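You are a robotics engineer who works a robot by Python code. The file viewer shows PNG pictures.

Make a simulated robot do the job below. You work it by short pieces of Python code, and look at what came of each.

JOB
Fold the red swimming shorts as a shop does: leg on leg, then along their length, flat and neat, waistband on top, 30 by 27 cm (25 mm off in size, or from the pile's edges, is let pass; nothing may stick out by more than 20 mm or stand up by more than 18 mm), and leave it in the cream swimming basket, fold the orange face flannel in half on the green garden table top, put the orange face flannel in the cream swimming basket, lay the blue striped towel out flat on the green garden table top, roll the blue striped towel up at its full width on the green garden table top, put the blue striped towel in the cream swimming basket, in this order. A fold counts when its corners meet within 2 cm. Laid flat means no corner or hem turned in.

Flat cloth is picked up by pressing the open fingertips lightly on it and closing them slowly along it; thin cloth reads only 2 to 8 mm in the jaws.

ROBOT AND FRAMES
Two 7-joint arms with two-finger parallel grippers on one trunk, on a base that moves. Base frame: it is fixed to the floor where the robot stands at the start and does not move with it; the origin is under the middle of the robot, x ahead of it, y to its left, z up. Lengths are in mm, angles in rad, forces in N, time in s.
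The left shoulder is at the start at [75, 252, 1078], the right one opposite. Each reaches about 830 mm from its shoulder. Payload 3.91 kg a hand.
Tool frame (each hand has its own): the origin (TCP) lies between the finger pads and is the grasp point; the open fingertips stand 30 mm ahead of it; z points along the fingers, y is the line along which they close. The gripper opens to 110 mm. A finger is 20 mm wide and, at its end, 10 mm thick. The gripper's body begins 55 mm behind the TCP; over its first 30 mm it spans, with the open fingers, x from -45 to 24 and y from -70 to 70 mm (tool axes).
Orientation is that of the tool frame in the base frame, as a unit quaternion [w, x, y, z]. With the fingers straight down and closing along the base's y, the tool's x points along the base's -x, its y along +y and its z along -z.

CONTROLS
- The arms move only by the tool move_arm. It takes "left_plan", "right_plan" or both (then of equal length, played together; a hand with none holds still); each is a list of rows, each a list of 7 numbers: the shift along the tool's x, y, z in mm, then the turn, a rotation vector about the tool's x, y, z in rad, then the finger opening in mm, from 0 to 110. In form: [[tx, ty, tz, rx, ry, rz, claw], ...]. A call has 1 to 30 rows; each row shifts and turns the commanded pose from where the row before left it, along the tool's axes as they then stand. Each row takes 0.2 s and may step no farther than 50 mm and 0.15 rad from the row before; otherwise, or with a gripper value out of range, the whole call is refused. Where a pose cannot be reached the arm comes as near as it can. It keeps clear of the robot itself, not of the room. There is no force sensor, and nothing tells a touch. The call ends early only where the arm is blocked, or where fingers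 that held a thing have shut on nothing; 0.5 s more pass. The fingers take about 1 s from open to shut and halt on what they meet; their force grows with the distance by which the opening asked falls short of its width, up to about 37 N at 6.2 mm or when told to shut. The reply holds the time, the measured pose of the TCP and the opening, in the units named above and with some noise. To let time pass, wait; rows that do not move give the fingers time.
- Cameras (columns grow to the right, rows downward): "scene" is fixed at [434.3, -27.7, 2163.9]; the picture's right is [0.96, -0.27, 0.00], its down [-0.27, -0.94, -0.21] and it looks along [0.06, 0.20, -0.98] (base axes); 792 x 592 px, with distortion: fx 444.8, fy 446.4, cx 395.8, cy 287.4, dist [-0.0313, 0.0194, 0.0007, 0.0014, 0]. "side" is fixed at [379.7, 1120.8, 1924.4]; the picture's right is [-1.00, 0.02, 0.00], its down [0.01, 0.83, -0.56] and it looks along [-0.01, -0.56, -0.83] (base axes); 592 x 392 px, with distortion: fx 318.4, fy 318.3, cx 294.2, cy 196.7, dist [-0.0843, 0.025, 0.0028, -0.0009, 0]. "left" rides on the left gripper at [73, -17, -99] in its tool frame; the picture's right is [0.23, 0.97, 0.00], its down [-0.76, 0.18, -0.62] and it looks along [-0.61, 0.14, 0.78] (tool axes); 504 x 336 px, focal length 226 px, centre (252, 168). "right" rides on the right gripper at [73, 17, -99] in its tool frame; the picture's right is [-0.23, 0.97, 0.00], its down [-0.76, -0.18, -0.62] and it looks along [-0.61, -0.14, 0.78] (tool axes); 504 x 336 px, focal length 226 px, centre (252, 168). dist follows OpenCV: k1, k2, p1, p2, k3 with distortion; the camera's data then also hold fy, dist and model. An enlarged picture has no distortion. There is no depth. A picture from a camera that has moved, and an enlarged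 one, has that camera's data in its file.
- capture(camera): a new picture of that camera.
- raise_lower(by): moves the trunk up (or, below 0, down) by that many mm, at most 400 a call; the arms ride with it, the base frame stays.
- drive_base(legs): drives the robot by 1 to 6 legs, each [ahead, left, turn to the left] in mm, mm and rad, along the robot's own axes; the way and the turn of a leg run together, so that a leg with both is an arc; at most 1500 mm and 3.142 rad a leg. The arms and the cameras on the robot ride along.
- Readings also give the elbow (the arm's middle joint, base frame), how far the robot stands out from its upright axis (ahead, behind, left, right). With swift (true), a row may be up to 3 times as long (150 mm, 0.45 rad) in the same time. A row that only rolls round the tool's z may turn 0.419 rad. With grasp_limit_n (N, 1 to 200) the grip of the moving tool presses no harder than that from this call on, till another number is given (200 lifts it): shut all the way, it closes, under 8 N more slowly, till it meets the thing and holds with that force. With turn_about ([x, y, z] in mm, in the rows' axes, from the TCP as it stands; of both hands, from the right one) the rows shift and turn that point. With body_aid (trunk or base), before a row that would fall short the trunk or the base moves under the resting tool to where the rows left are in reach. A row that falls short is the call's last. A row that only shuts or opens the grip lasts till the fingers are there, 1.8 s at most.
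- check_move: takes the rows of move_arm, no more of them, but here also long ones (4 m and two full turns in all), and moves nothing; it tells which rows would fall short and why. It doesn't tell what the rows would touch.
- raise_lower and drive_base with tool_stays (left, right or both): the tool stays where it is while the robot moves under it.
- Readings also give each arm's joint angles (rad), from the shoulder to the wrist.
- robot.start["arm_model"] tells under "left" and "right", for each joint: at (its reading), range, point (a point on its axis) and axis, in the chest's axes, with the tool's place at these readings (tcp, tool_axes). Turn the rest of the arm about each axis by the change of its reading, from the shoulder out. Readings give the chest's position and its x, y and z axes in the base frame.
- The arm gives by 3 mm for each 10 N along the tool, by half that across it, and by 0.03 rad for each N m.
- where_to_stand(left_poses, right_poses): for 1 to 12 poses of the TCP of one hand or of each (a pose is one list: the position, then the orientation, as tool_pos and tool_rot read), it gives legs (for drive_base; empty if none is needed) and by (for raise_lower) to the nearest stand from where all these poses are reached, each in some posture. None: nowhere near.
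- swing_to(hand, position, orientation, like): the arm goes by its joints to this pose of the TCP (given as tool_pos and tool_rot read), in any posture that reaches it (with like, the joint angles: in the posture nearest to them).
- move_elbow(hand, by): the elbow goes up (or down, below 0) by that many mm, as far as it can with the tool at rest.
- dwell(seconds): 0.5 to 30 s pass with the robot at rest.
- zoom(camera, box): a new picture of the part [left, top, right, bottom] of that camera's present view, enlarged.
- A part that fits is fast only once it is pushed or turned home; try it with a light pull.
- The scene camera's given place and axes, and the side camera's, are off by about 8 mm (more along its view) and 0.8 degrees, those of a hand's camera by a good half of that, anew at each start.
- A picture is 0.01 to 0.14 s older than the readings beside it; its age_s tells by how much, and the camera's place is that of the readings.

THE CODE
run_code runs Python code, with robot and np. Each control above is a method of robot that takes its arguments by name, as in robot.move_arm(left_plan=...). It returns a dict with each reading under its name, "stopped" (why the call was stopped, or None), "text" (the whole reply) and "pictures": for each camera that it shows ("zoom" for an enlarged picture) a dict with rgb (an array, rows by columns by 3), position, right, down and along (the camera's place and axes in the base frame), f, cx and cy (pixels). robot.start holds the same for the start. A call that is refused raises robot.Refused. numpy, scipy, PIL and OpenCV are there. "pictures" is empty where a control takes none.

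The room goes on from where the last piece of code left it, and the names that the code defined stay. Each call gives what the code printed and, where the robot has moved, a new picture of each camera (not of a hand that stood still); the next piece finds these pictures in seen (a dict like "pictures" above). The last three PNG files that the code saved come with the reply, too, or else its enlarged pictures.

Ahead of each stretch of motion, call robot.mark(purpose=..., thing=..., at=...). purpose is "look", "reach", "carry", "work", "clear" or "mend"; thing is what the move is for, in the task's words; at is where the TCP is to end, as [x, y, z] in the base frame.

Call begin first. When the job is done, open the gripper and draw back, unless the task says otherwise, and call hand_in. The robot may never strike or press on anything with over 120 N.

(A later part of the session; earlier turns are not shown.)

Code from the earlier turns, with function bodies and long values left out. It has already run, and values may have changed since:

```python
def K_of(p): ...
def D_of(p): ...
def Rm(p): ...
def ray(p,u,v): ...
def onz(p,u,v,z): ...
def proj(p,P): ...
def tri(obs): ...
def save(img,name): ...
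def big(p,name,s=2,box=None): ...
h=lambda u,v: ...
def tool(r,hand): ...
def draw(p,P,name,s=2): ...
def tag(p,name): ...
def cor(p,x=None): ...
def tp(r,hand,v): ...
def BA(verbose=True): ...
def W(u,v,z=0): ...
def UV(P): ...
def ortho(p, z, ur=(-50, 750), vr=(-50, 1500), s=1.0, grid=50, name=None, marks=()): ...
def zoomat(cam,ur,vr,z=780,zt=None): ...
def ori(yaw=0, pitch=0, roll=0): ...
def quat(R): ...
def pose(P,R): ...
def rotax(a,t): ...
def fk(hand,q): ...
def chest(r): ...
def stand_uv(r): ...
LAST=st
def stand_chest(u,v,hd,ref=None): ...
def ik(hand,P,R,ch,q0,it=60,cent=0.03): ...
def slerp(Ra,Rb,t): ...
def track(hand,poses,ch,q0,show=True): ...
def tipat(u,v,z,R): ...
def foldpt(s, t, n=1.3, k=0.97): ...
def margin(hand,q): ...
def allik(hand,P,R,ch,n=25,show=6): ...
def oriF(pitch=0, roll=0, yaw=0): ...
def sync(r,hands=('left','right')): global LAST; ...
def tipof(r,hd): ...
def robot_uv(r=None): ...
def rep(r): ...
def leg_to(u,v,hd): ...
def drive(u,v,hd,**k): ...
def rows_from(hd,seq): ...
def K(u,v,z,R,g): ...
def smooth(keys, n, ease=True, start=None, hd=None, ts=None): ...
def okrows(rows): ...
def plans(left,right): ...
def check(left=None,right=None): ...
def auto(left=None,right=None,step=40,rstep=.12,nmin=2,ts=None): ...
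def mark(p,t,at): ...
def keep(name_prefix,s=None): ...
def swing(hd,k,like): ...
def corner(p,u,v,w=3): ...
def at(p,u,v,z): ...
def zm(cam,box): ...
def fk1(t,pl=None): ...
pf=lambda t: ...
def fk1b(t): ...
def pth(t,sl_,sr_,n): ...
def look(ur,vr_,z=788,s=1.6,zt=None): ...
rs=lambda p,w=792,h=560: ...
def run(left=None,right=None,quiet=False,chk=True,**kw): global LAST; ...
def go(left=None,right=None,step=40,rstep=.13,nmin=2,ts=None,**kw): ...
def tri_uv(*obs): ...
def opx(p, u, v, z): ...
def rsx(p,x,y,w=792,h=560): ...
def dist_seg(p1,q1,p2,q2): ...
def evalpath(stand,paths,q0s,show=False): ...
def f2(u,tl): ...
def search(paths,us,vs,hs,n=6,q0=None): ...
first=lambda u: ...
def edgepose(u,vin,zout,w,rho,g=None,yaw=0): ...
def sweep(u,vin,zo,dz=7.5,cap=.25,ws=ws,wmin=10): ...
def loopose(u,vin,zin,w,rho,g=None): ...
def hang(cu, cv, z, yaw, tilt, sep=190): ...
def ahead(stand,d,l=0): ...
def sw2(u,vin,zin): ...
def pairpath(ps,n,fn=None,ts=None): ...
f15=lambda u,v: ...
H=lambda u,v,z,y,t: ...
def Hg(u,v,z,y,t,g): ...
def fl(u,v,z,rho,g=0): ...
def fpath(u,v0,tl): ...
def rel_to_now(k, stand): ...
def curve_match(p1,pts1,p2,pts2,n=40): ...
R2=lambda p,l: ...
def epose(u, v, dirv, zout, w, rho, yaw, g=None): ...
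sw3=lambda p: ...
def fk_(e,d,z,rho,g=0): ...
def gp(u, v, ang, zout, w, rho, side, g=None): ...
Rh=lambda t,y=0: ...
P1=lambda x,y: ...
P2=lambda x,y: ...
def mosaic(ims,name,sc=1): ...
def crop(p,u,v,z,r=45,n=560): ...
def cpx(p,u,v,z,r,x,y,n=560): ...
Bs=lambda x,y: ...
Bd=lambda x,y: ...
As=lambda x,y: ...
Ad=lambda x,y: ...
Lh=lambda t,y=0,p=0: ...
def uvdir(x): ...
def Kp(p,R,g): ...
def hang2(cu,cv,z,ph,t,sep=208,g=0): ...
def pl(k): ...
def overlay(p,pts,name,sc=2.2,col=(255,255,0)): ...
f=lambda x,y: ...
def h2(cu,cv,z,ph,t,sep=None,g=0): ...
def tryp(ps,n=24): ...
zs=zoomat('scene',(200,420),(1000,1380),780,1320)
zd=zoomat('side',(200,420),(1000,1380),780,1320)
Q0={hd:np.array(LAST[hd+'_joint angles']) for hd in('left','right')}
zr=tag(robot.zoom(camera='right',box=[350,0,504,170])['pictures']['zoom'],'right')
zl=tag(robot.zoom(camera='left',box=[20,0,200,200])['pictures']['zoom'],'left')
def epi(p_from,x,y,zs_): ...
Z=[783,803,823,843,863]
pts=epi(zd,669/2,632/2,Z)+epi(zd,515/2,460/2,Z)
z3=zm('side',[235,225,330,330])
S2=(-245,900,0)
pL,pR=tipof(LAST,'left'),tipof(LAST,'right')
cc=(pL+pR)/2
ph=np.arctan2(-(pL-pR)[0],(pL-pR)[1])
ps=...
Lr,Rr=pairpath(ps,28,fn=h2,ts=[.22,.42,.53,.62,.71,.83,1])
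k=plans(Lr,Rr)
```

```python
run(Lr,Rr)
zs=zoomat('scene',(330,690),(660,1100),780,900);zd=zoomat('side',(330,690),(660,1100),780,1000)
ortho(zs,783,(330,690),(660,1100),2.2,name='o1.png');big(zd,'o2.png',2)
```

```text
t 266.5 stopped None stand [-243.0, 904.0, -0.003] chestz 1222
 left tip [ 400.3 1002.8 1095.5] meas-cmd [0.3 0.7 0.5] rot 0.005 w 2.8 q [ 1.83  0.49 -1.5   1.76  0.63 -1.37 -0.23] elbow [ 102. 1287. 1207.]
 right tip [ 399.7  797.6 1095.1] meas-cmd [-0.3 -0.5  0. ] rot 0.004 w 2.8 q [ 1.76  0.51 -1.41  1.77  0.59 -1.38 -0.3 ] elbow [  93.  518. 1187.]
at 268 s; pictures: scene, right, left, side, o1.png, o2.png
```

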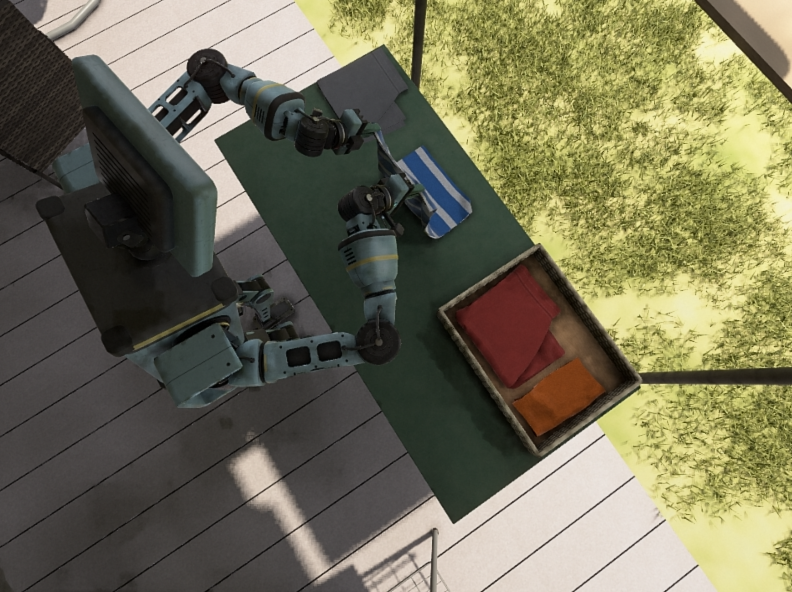

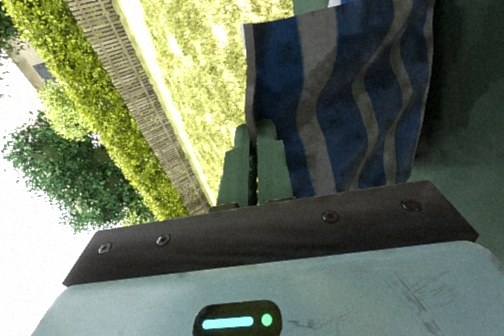

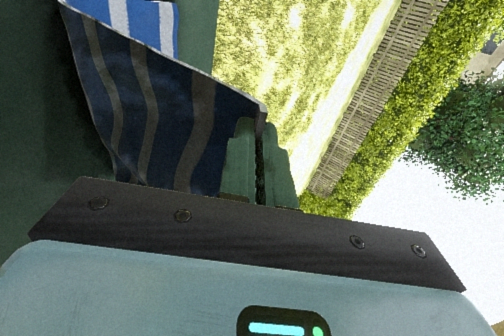

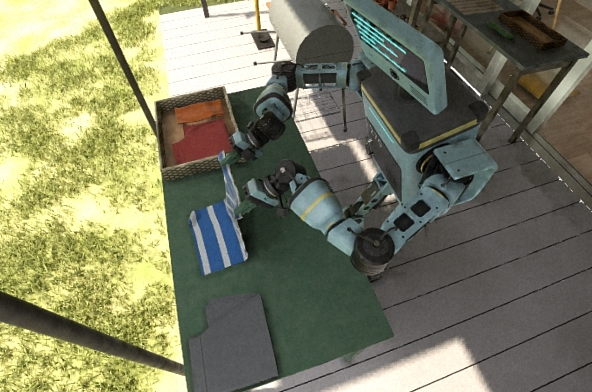

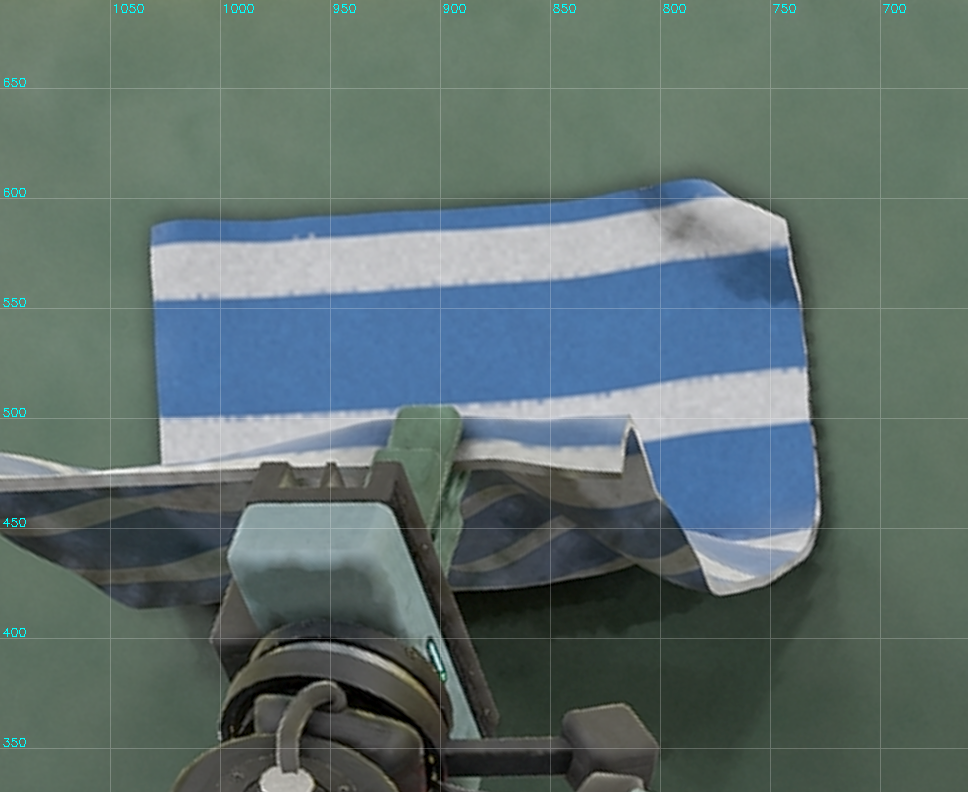

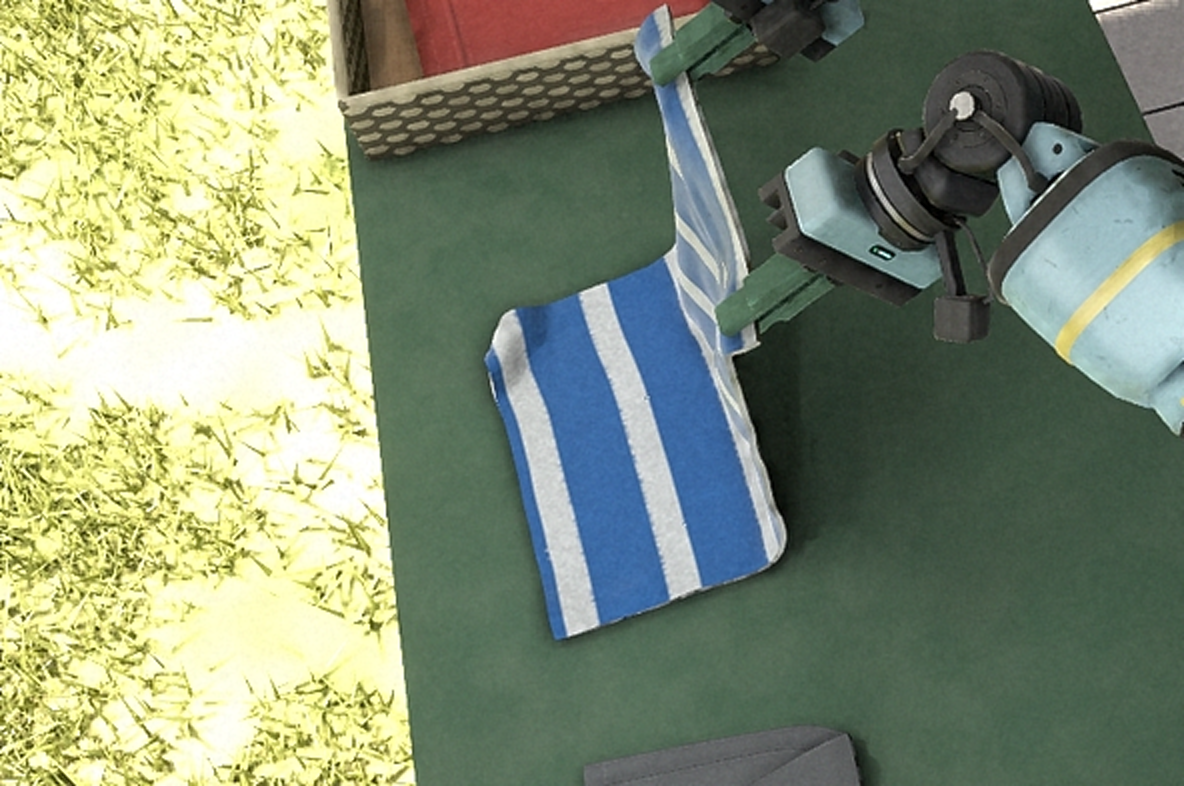

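```python
Lr,Rr=pairpath([[400,900,1095,0,.95],[340,903,1090,0,.92]],6,fn=h2);run(Lr,Rr)
zs=zoomat('scene',(480,660),(690,870),780,800);zd=zoomat('side',(480,660),(690,870),780,800)
ortho(zs,783,(480,660),(690,870),4,name='o1.png');big(zd,'o2.png',1.6)
```

```text
t 269.4 stopped None stand [-243.0, 904.0, -0.003] chestz 1223
 left tip [ 340.6 1005.7 1089.9] meas-cmd [ 0.5  0.7 -0.3] rot 0.007 w 2.8 q [ 1.82  0.55 -1.5   1.98  0.64 -1.5  -0.13] elbow [  94. 1305. 1206.]
 right tip [ 339.8  800.9 1089.7] meas-cmd [-0.2 -0.1 -0.3] rot 0.002 w 2.8 q [ 1.73  0.55 -1.4   1.98  0.6  -1.53 -0.21] elbow [  87.  505. 1183.]
at 270 s; pictures: scene, right, left, side, o1.png, o2.png
```

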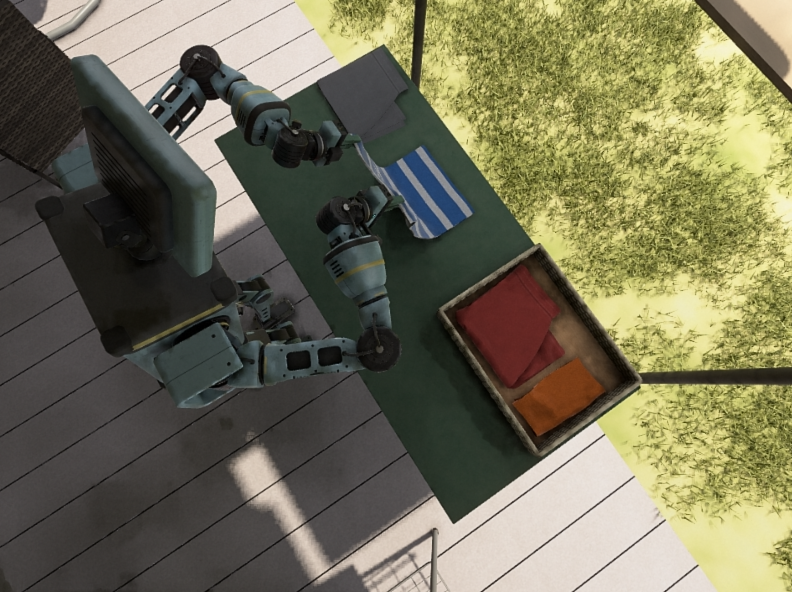

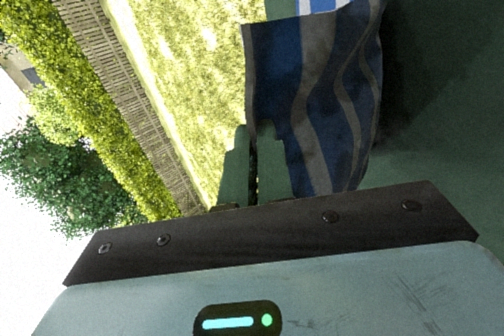

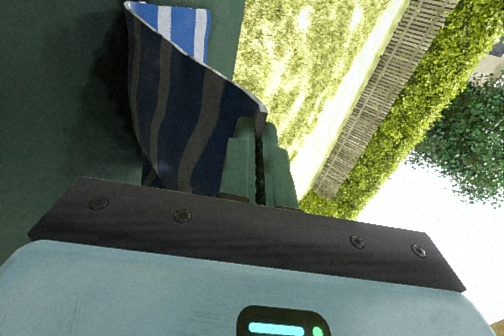

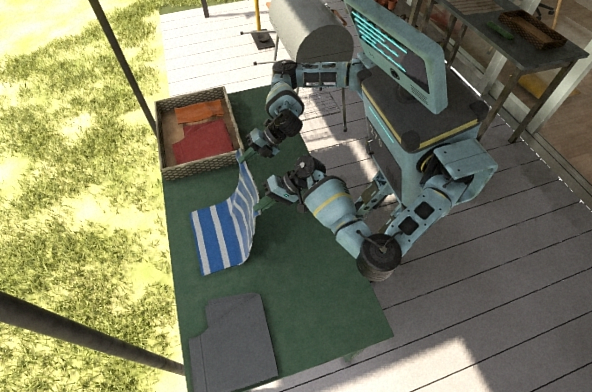

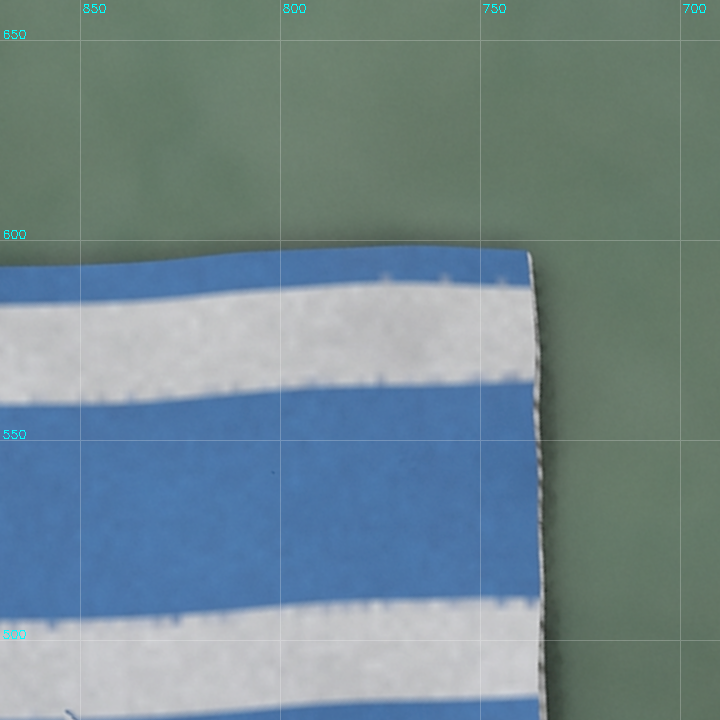

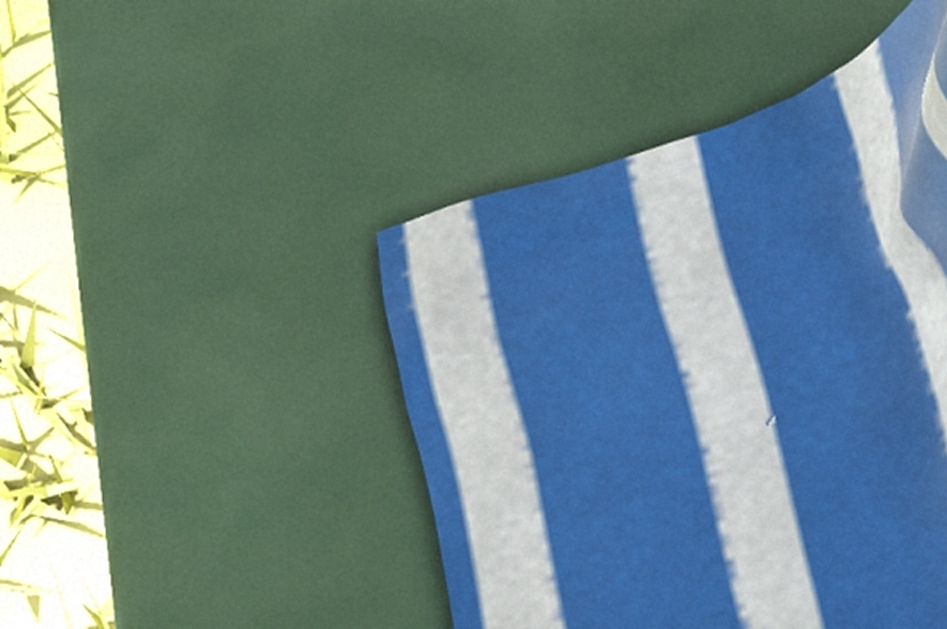

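```python
Lr,Rr=pairpath([[340,903,1090,0,.92],[235,905,975,0,.82],[145,905,862,0,.75],[112,905,815,0,.72],[97,905,798,0,.72]],18,fn=h2);run(Lr,Rr)
zs=zoomat('scene',(30,640),(690,1080),780,830);zd=zoomat('side',(30,640),(690,1080),780,830)
ortho(zs,783,(30,640),(690,1080),1.6,name='o1.png');big(zd,'o2.png',2)
pl_=tag(robot.capture(camera='left')['pictures']['left'],'left');pr_=tag(robot.capture(camera='right')['pictures']['right'],'right')
mosaic([pl_['rgb'],pr_['rgb']],'o3.png',1.4)
```

```text
t 273.8 stopped None stand [-243.0, 904.0, -0.003] chestz 1223
 left tip [  97.6 1007.1  798.1] meas-cmd [0.5 0.1 0. ] rot 0.004 w 2.8 q [ 1.24  0.51 -1.98  2.23  0.02 -1.68  0.36] elbow [  34. 1297. 1032.]
 right tip [ 97.2 802.3 798.2] meas-cmd [ 0.3 -0.8  0.2] rot 0.006 w 2.8 q [ 1.18  0.55 -1.9   2.23 -0.01 -1.66  0.27] elbow [  14.  505. 1019.]
at 274 s; pictures: scene, right, left, side, o1.png, o2.png, o3.png
```

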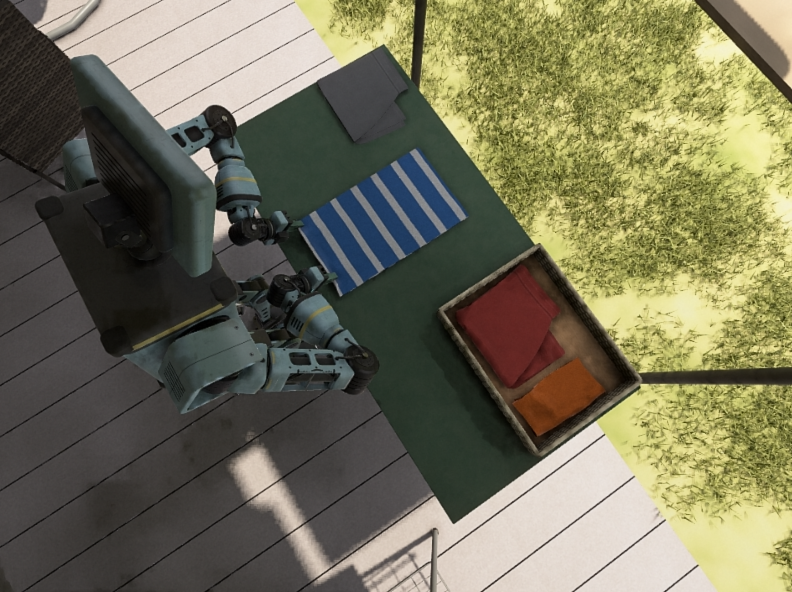

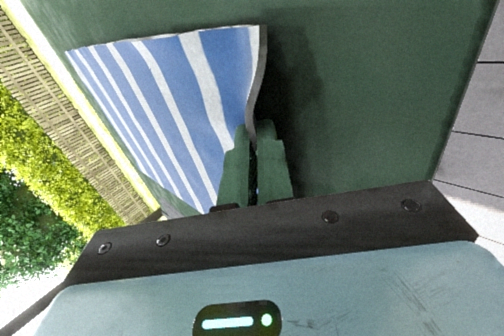

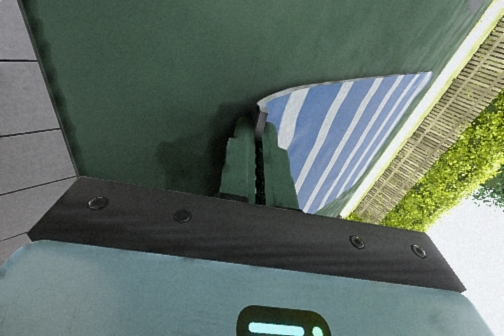

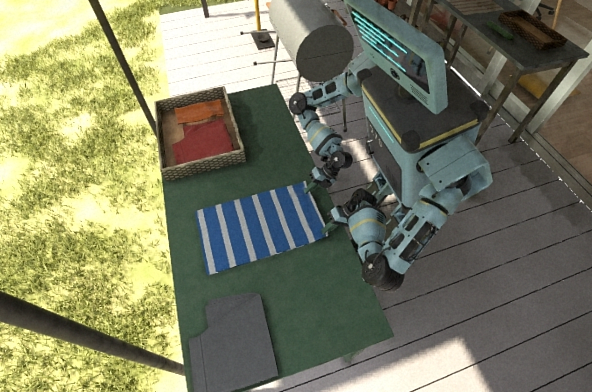

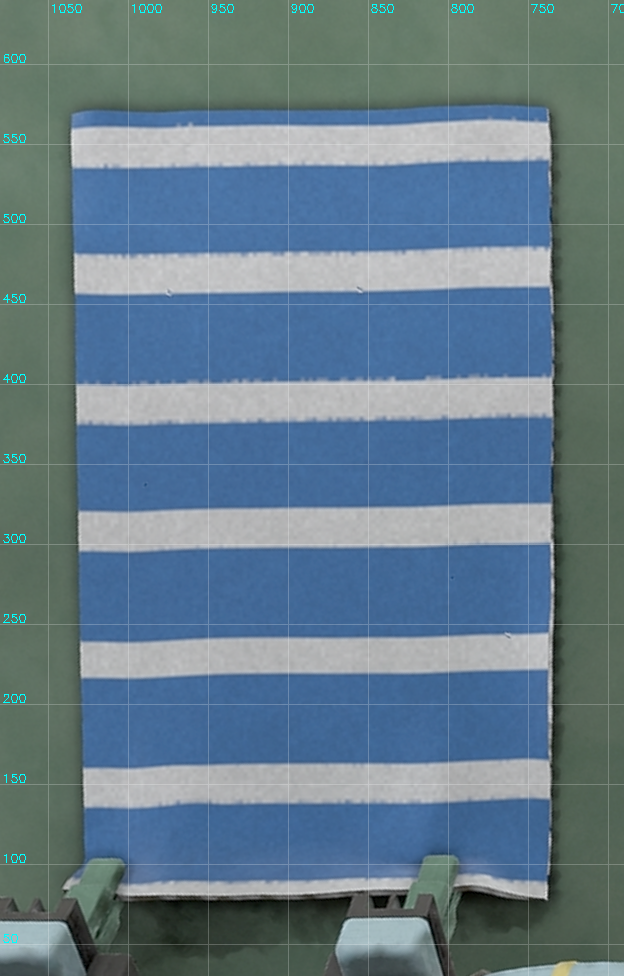

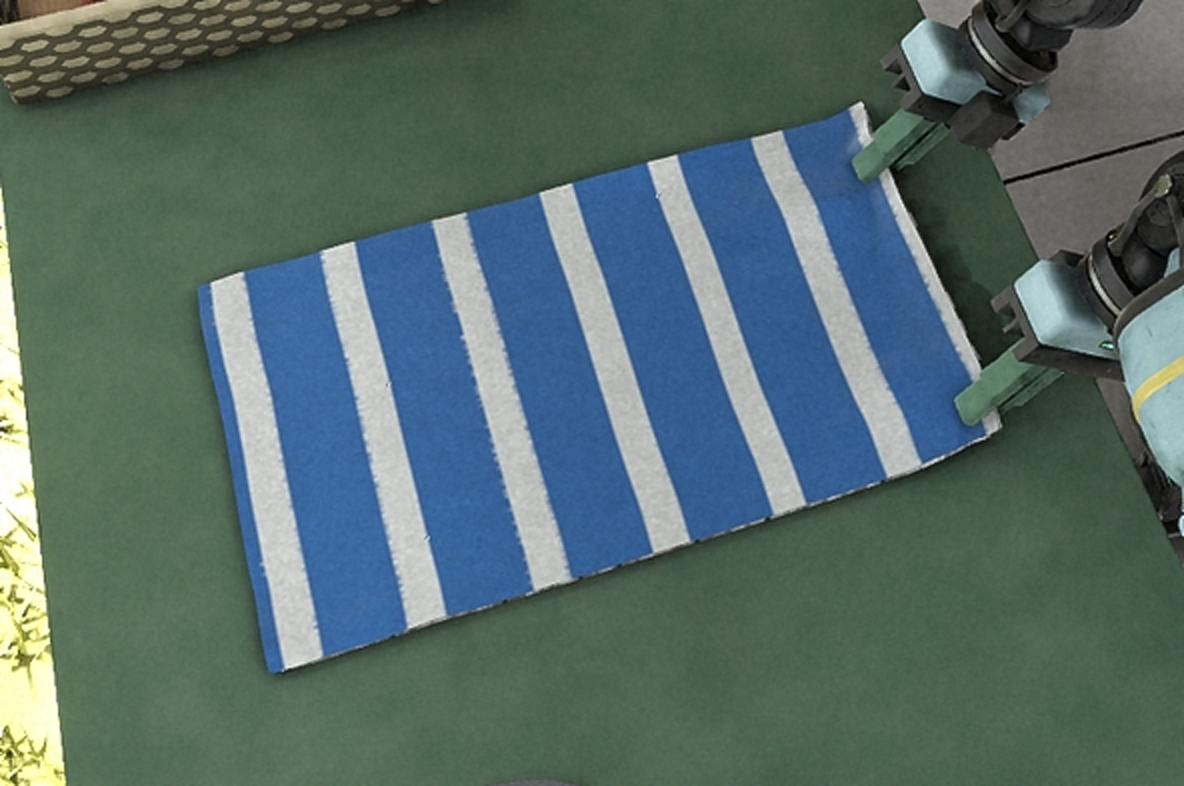

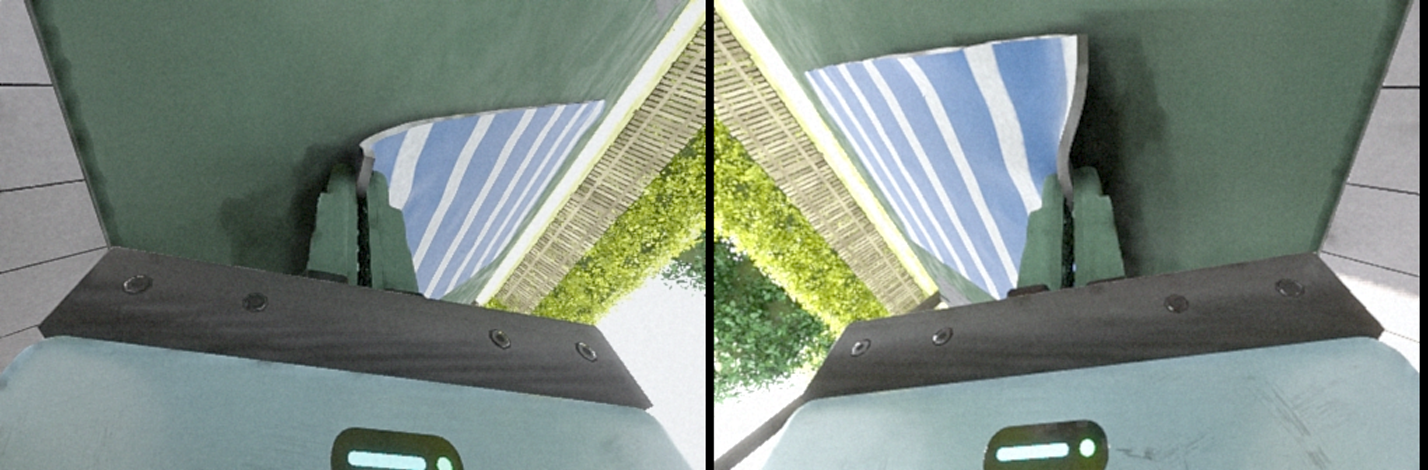

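```python
mark('clear','blue striped towel',W(62,885,850))
ks=[h2(97,905,799,0,.72,g=10),h2(97,905,799,0,.72,g=17),h2(95,905,799,0,.72,g=18),h2(85,905,799,0,.72,g=18),h2(72,905,799,0,.72,g=18),h2(60,905,801,0,.72,g=18),h2(52,903,812,0,.72,198,g=22),h2(52,897,830,0,.72,180,g=30),h2(58,890,845,0,.72,162,g=36),h2(62,885,850,0,.72,150,g=40)]
run([k[0] for k in ks],[k[1] for k in ks])
r=robot.dwell(seconds=2.5)
zs=zoomat('scene',(30,640),(690,1080),780,830);zd=zoomat('side',(30,640),(690,1080),780,830)
ortho(zs,783,(30,640),(690,1080),1.6,name='o1.png');big(zd,'o2.png',2)
pl_=tag(robot.capture(camera='left')['pictures']['left'],'left');pr_=tag(robot.capture(camera='right')['pictures']['right'],'right')
mosaic([pl_['rgb'],pr_['rgb']],'o3.png',1.4)
```

```text
t 276.5 stopped None stand [-243.0, 904.0, -0.003] chestz 1223
 left tip [ 62.5 960.4 850. ] meas-cmd [ 0.5  0.5 -0.1] rot 0.003 w 39.9 q [ 1.22  0.34 -1.89  2.33  0.1  -1.95  0.35] elbow [  47. 1240. 1016.]
 right tip [ 62.6 809.7 850. ] meas-cmd [ 0.7 -0.2  0. ] rot 0.003 w 40.2 q [ 1.18  0.5  -1.87  2.41  0.02 -1.89  0.26] elbow [  20.  519. 1016.]
at 279 s; pictures: scene, right, left, side, o1.png, o2.png, o3.png
```

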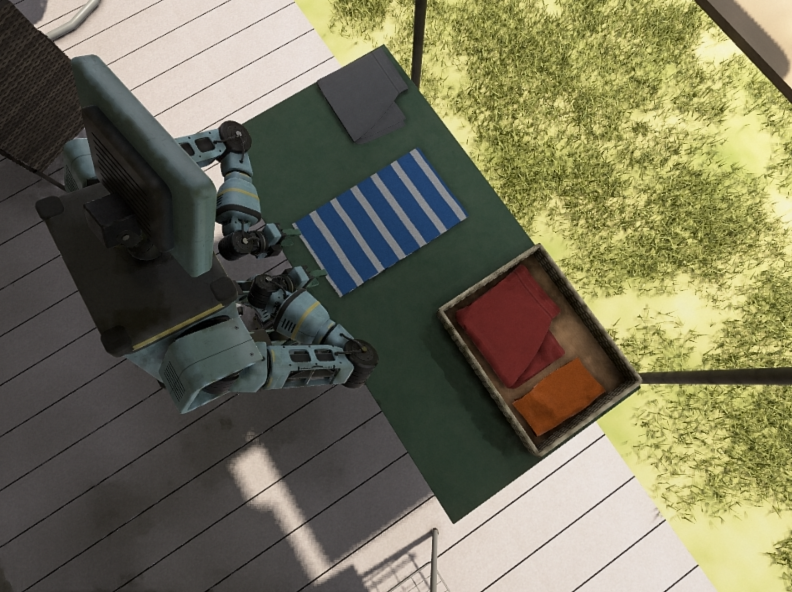

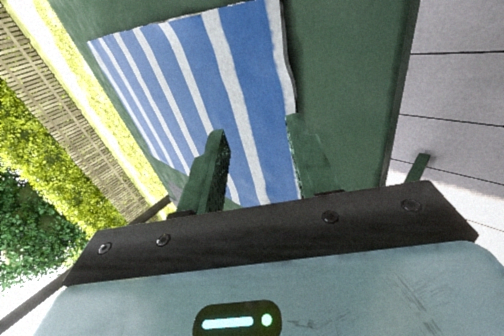

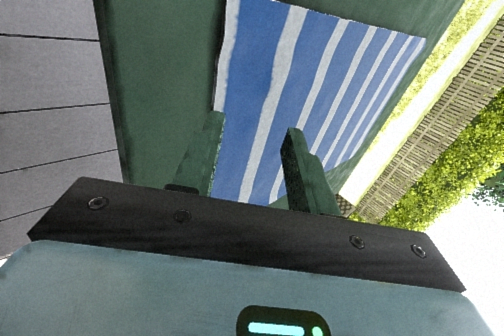

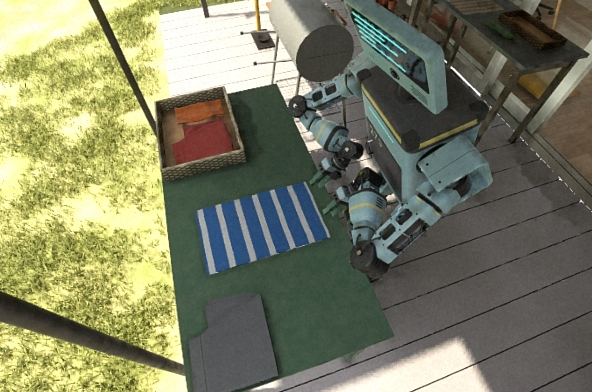

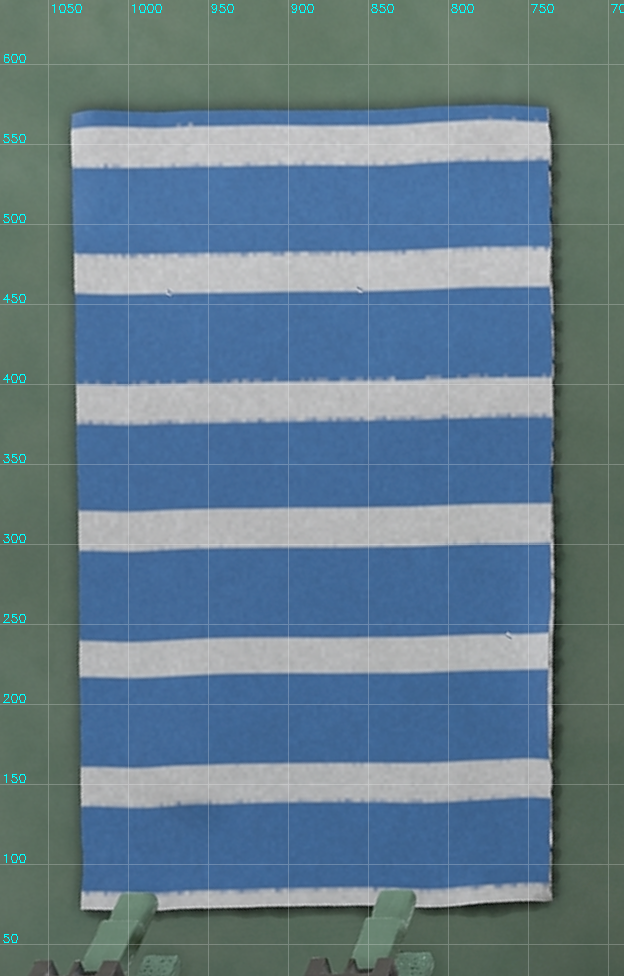

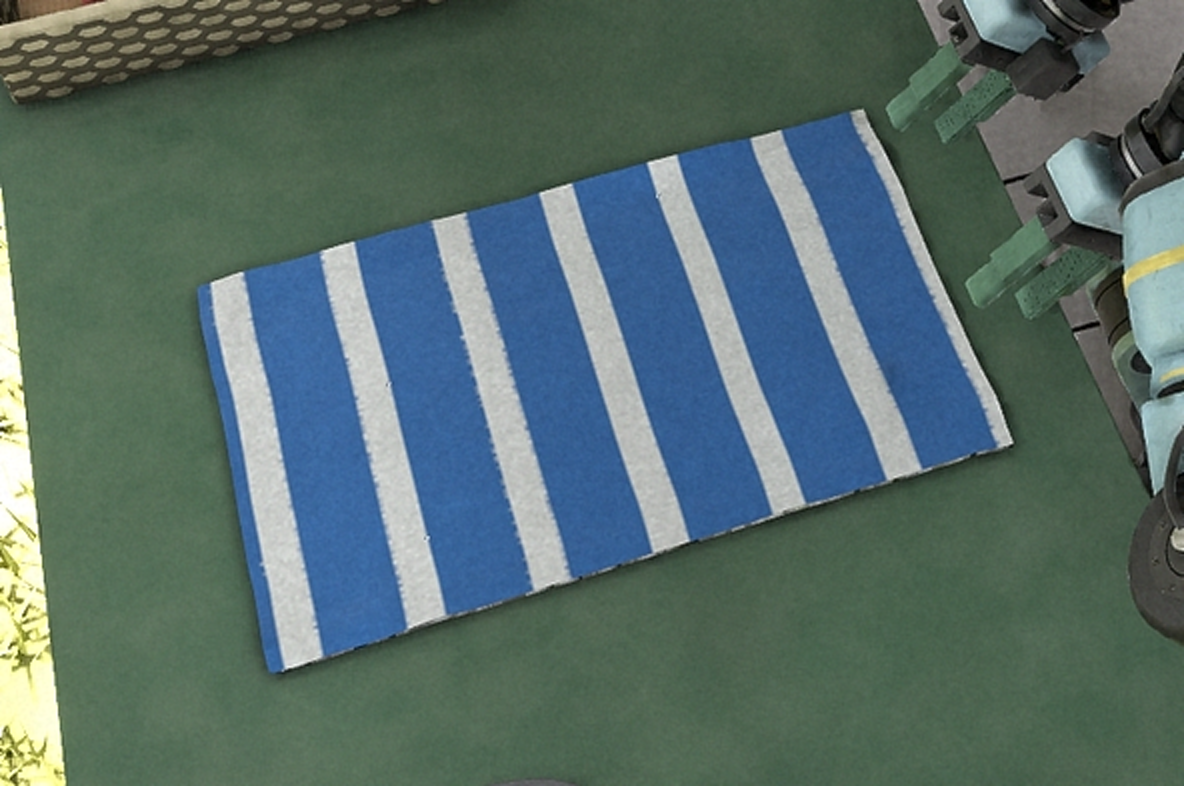

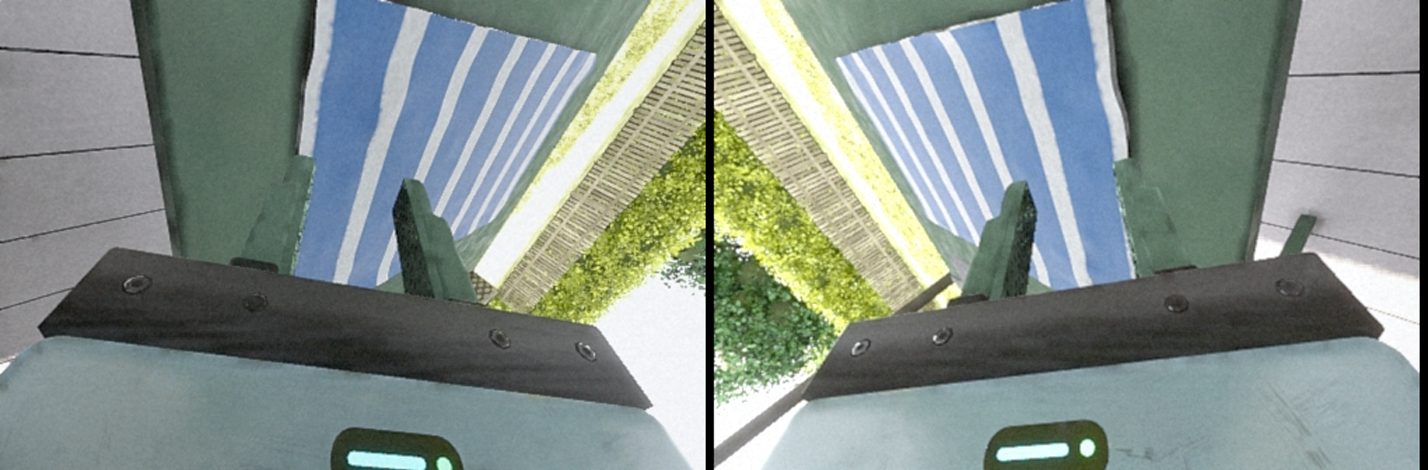

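```python
ortho(pl_,785,(30,200),(860,1080),4,name='o1.png');ortho(pr_,785,(30,200),(690,910),4,name='o2.png')
Q0={hd:np.array(LAST[hd+'_joint angles']) for hd in('left','right')}
ps=[h2(88,883,800,0,.2,190),h2(88,883,784,0,.08,190),h2(130,883,830,0,-.2,190),h2(172,883,802,0,-.55,190),h2(212,883,802,0,-.55,190)]
print(evalpath((-243,904,0),{'left':[p[0] for p in ps],'right':[p[1] for p in ps]},Q0,show=True))
```

```text
left [ 82. 978. 829.] [ 1.2   0.49 -1.57  2.11  0.7  -1.61  0.04] err 0 m 0.40 elb [ 307.  381. -113.] wr [ 320.   73. -120.]
left [ 86. 978. 814.] [ 1.2   0.48 -1.56  2.01  0.83 -1.55 -0.03] err 0 m 0.46 elb [ 309.  378. -111.] wr [ 349.   73. -124.]
left [136. 978. 859.] [ 1.36  0.43 -1.47  1.76  1.29 -1.6  -0.26] err 0 m 0.41 elb [329. 363. -63.] wr [435.  73. -53.]
left [188. 978. 828.] [ 1.47  0.22 -1.63  1.13  1.72 -1.61 -0.67] err 0 m 0.40 elb [349. 296. -36.] wr [560.  73. -74.]
left [228. 978. 828.] [ 1.53  0.1  -1.73  0.85  1.82 -1.61 -0.84] err 0 m 0.40 elb [354. 257. -19.] wr [598.  73. -63.]
right [ 82. 788. 829.] [ 1.09  0.63 -1.46  2.18  0.66 -1.61 -0.09] err 0 m 0.34 elb [ 276. -423. -130.] wr [ 321. -118. -120.]
right [ 86. 788. 814.] [ 1.11  0.61 -1.46  2.08  0.8  -1.56 -0.14] err 0 m 0.43 elb [ 281. -418. -126.] wr [ 349. -117. -124.]
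right [136. 788. 859.] [ 1.34  0.55 -1.44  1.82  1.29 -1.6  -0.32] err 0 m 0.41 elb [ 312. -400.  -66.] wr [ 436. -117.  -53.]
right [188. 788. 828.] [ 1.48  0.33 -1.65  1.2   1.72 -1.61 -0.71] err 0 m 0.40 elb [ 343. -332.  -33.] wr [ 560. -117.  -74.]
right [228. 788. 828.] [ 1.53  0.22 -1.73  0.94  1.81 -1.61 -0.86] err 0 m 0.40 elb [ 351. -295.  -17.] wr [ 599. -117.  -62.]
(np.float64(0.34), np.float64(0.3), 190, 202)
at 279 s; pictures: o1.png, o2.png
```

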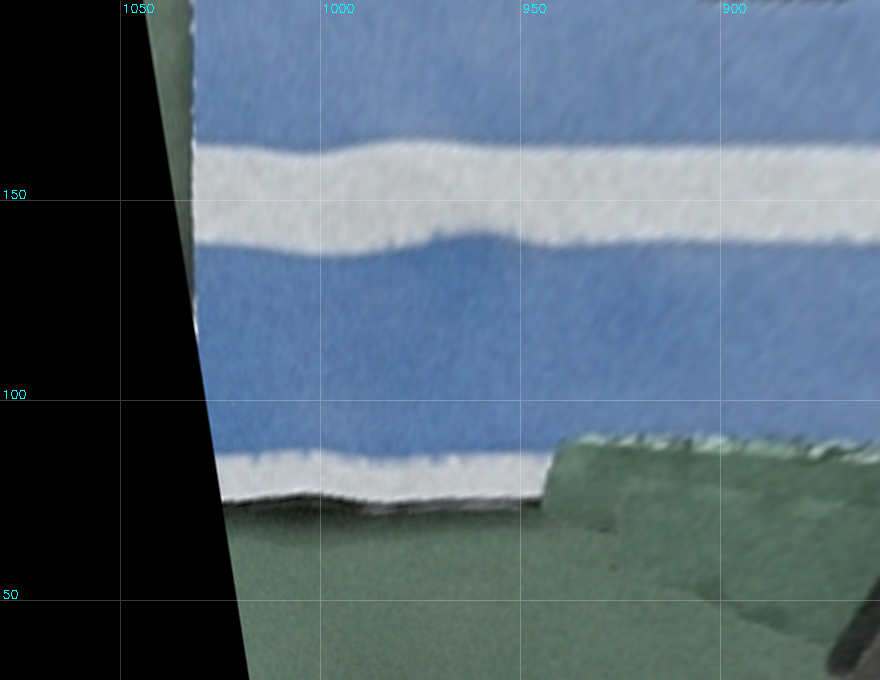

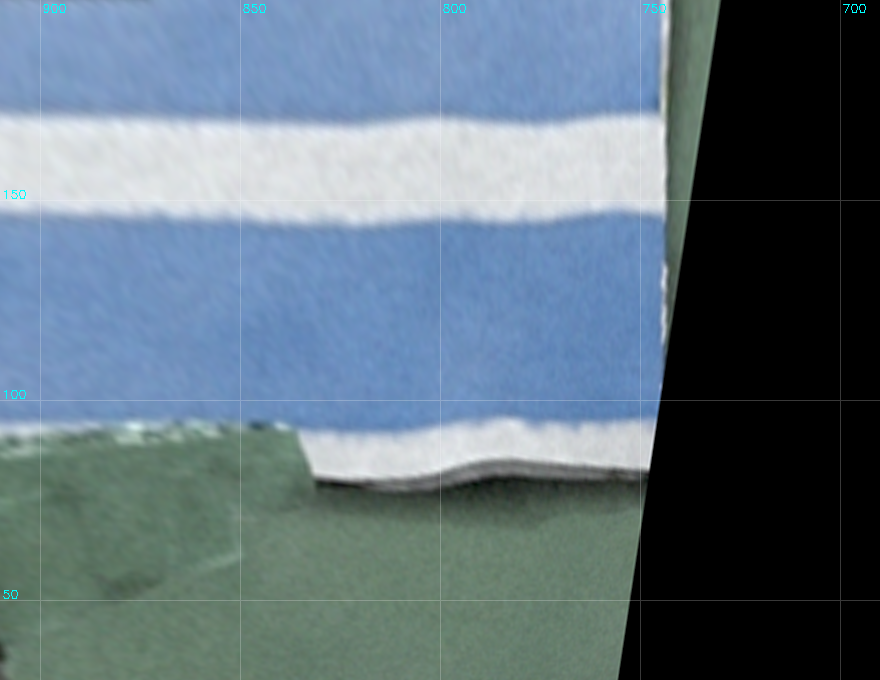

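```python
vL,vR=978,793; hL,hR=73,80
mark('reach','blue striped towel',W(90,883,785))
gL=lambda z,w,g=None:gp(hL+36,vL,0,z,w,.08,-1,g);gR=lambda z,w,g=None:gp(hR+36,vR,0,z,w,.08,1,g)
go([K(80,vL-3,815,Lh(.25),44),gL(792,44),gL(783,44)],[K(86,vR+3,815,Rh(.25),44),gR(792,44),gR(783,44)],ts=[.52,.8,1],step=16,rstep=.11)
```

```text
t 281.4 stopped None stand [-243.0, 904.0, -0.003] chestz 1223
 left tip [ 87.1 978.8 785.9] meas-cmd [0.1 0.8 0.6] rot 0.002 w 43.0 q [ 1.23  0.48 -1.59  2.02  0.85 -1.53 -0.01] elbow [  43. 1285. 1034.]
 right tip [ 94.5 792.3 788.1] meas-cmd [ 0.4 -0.5  2.8] rot 0.006 w 43.0 q [ 1.23  0.6  -1.57  2.06  0.86 -1.5  -0.09] elbow [  25.  491. 1044.]
at 281 s; pictures: scene, right, left, side
```

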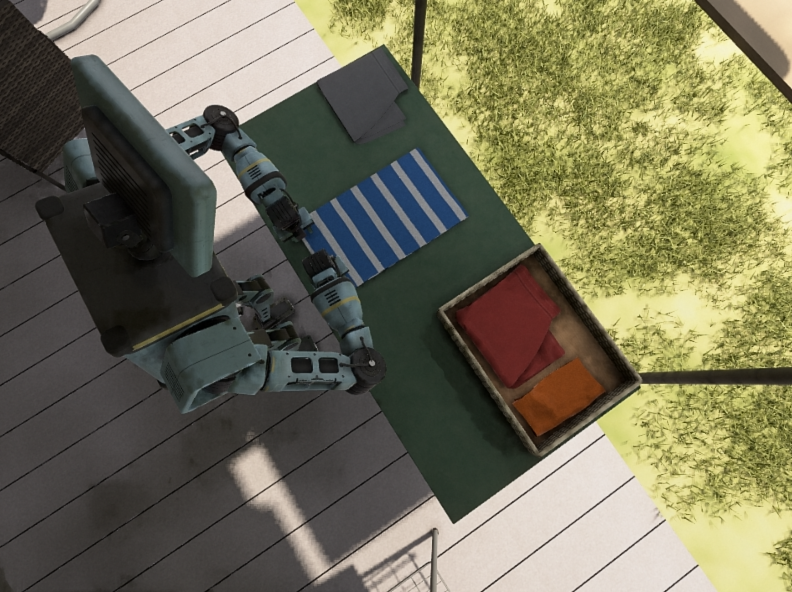

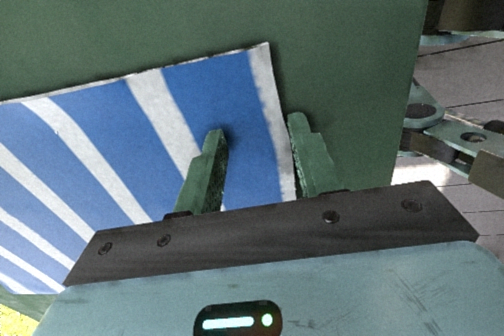

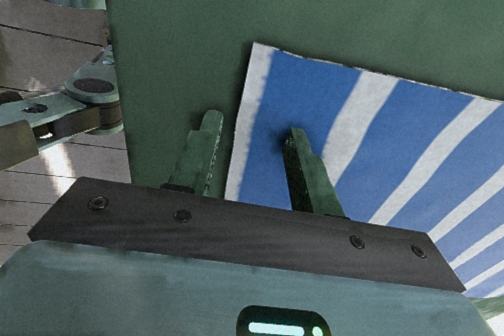

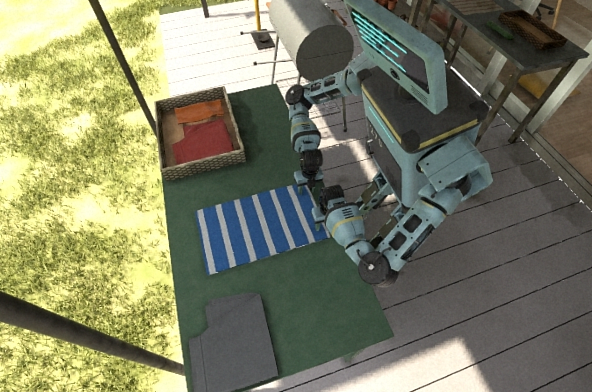

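```python
ZL,ZR=783.5,785.8
ws=[40,34,28,22,16,10,5]
Lr=[gL(ZL-1.7,w) for w in ws]+[gL(ZL-1.2,5,0)]*2;Rr=[gR(ZR-1.7,w) for w in ws]+[gR(ZR-1.2,5,0)]*2
run(Lr,Rr)
def hands(name='o1.png',sc=1.5,box=None):
    global pl_,pr_
    pl_=tag(robot.capture(camera='left')['pictures']['left'],'left');pr_=tag(robot.capture(camera='right')['pictures']['right'],'right')
    a1=tag(robot.zoom(camera='left',box=box or [120,0,420,215])['pictures']['zoom'],'left');a2=tag(robot.zoom(camera='right',box=box or [84,0,384,215])['pictures']['zoom'],'right')
    mosaic([a1['rgb'],a2['rgb']],name,sc);return a1,a2
hands()
zd=zoomat('side',(50,250),(720,1050),780,830);big(zd,'o2.png',2)
```

```text
t 283.8 stopped None stand [-243.0, 904.0, -0.003] chestz 1222
 left tip [106.2 977.8 784.9] meas-cmd [-0.3 -0.2  1.8] rot 0.005 w 4.5 q [ 1.25  0.47 -1.58  1.96  0.88 -1.51 -0.06] elbow [  48. 1282. 1037.]
 right tip [113.1 793.1 787. ] meas-cmd [-0.5  0.   1.6] rot 0.008 w 4.2 q [ 1.25  0.59 -1.56  2.    0.88 -1.48 -0.14] elbow [  30.  494. 1047.]
at 284 s; pictures: scene, right, left, side, o1.png, o2.png
```

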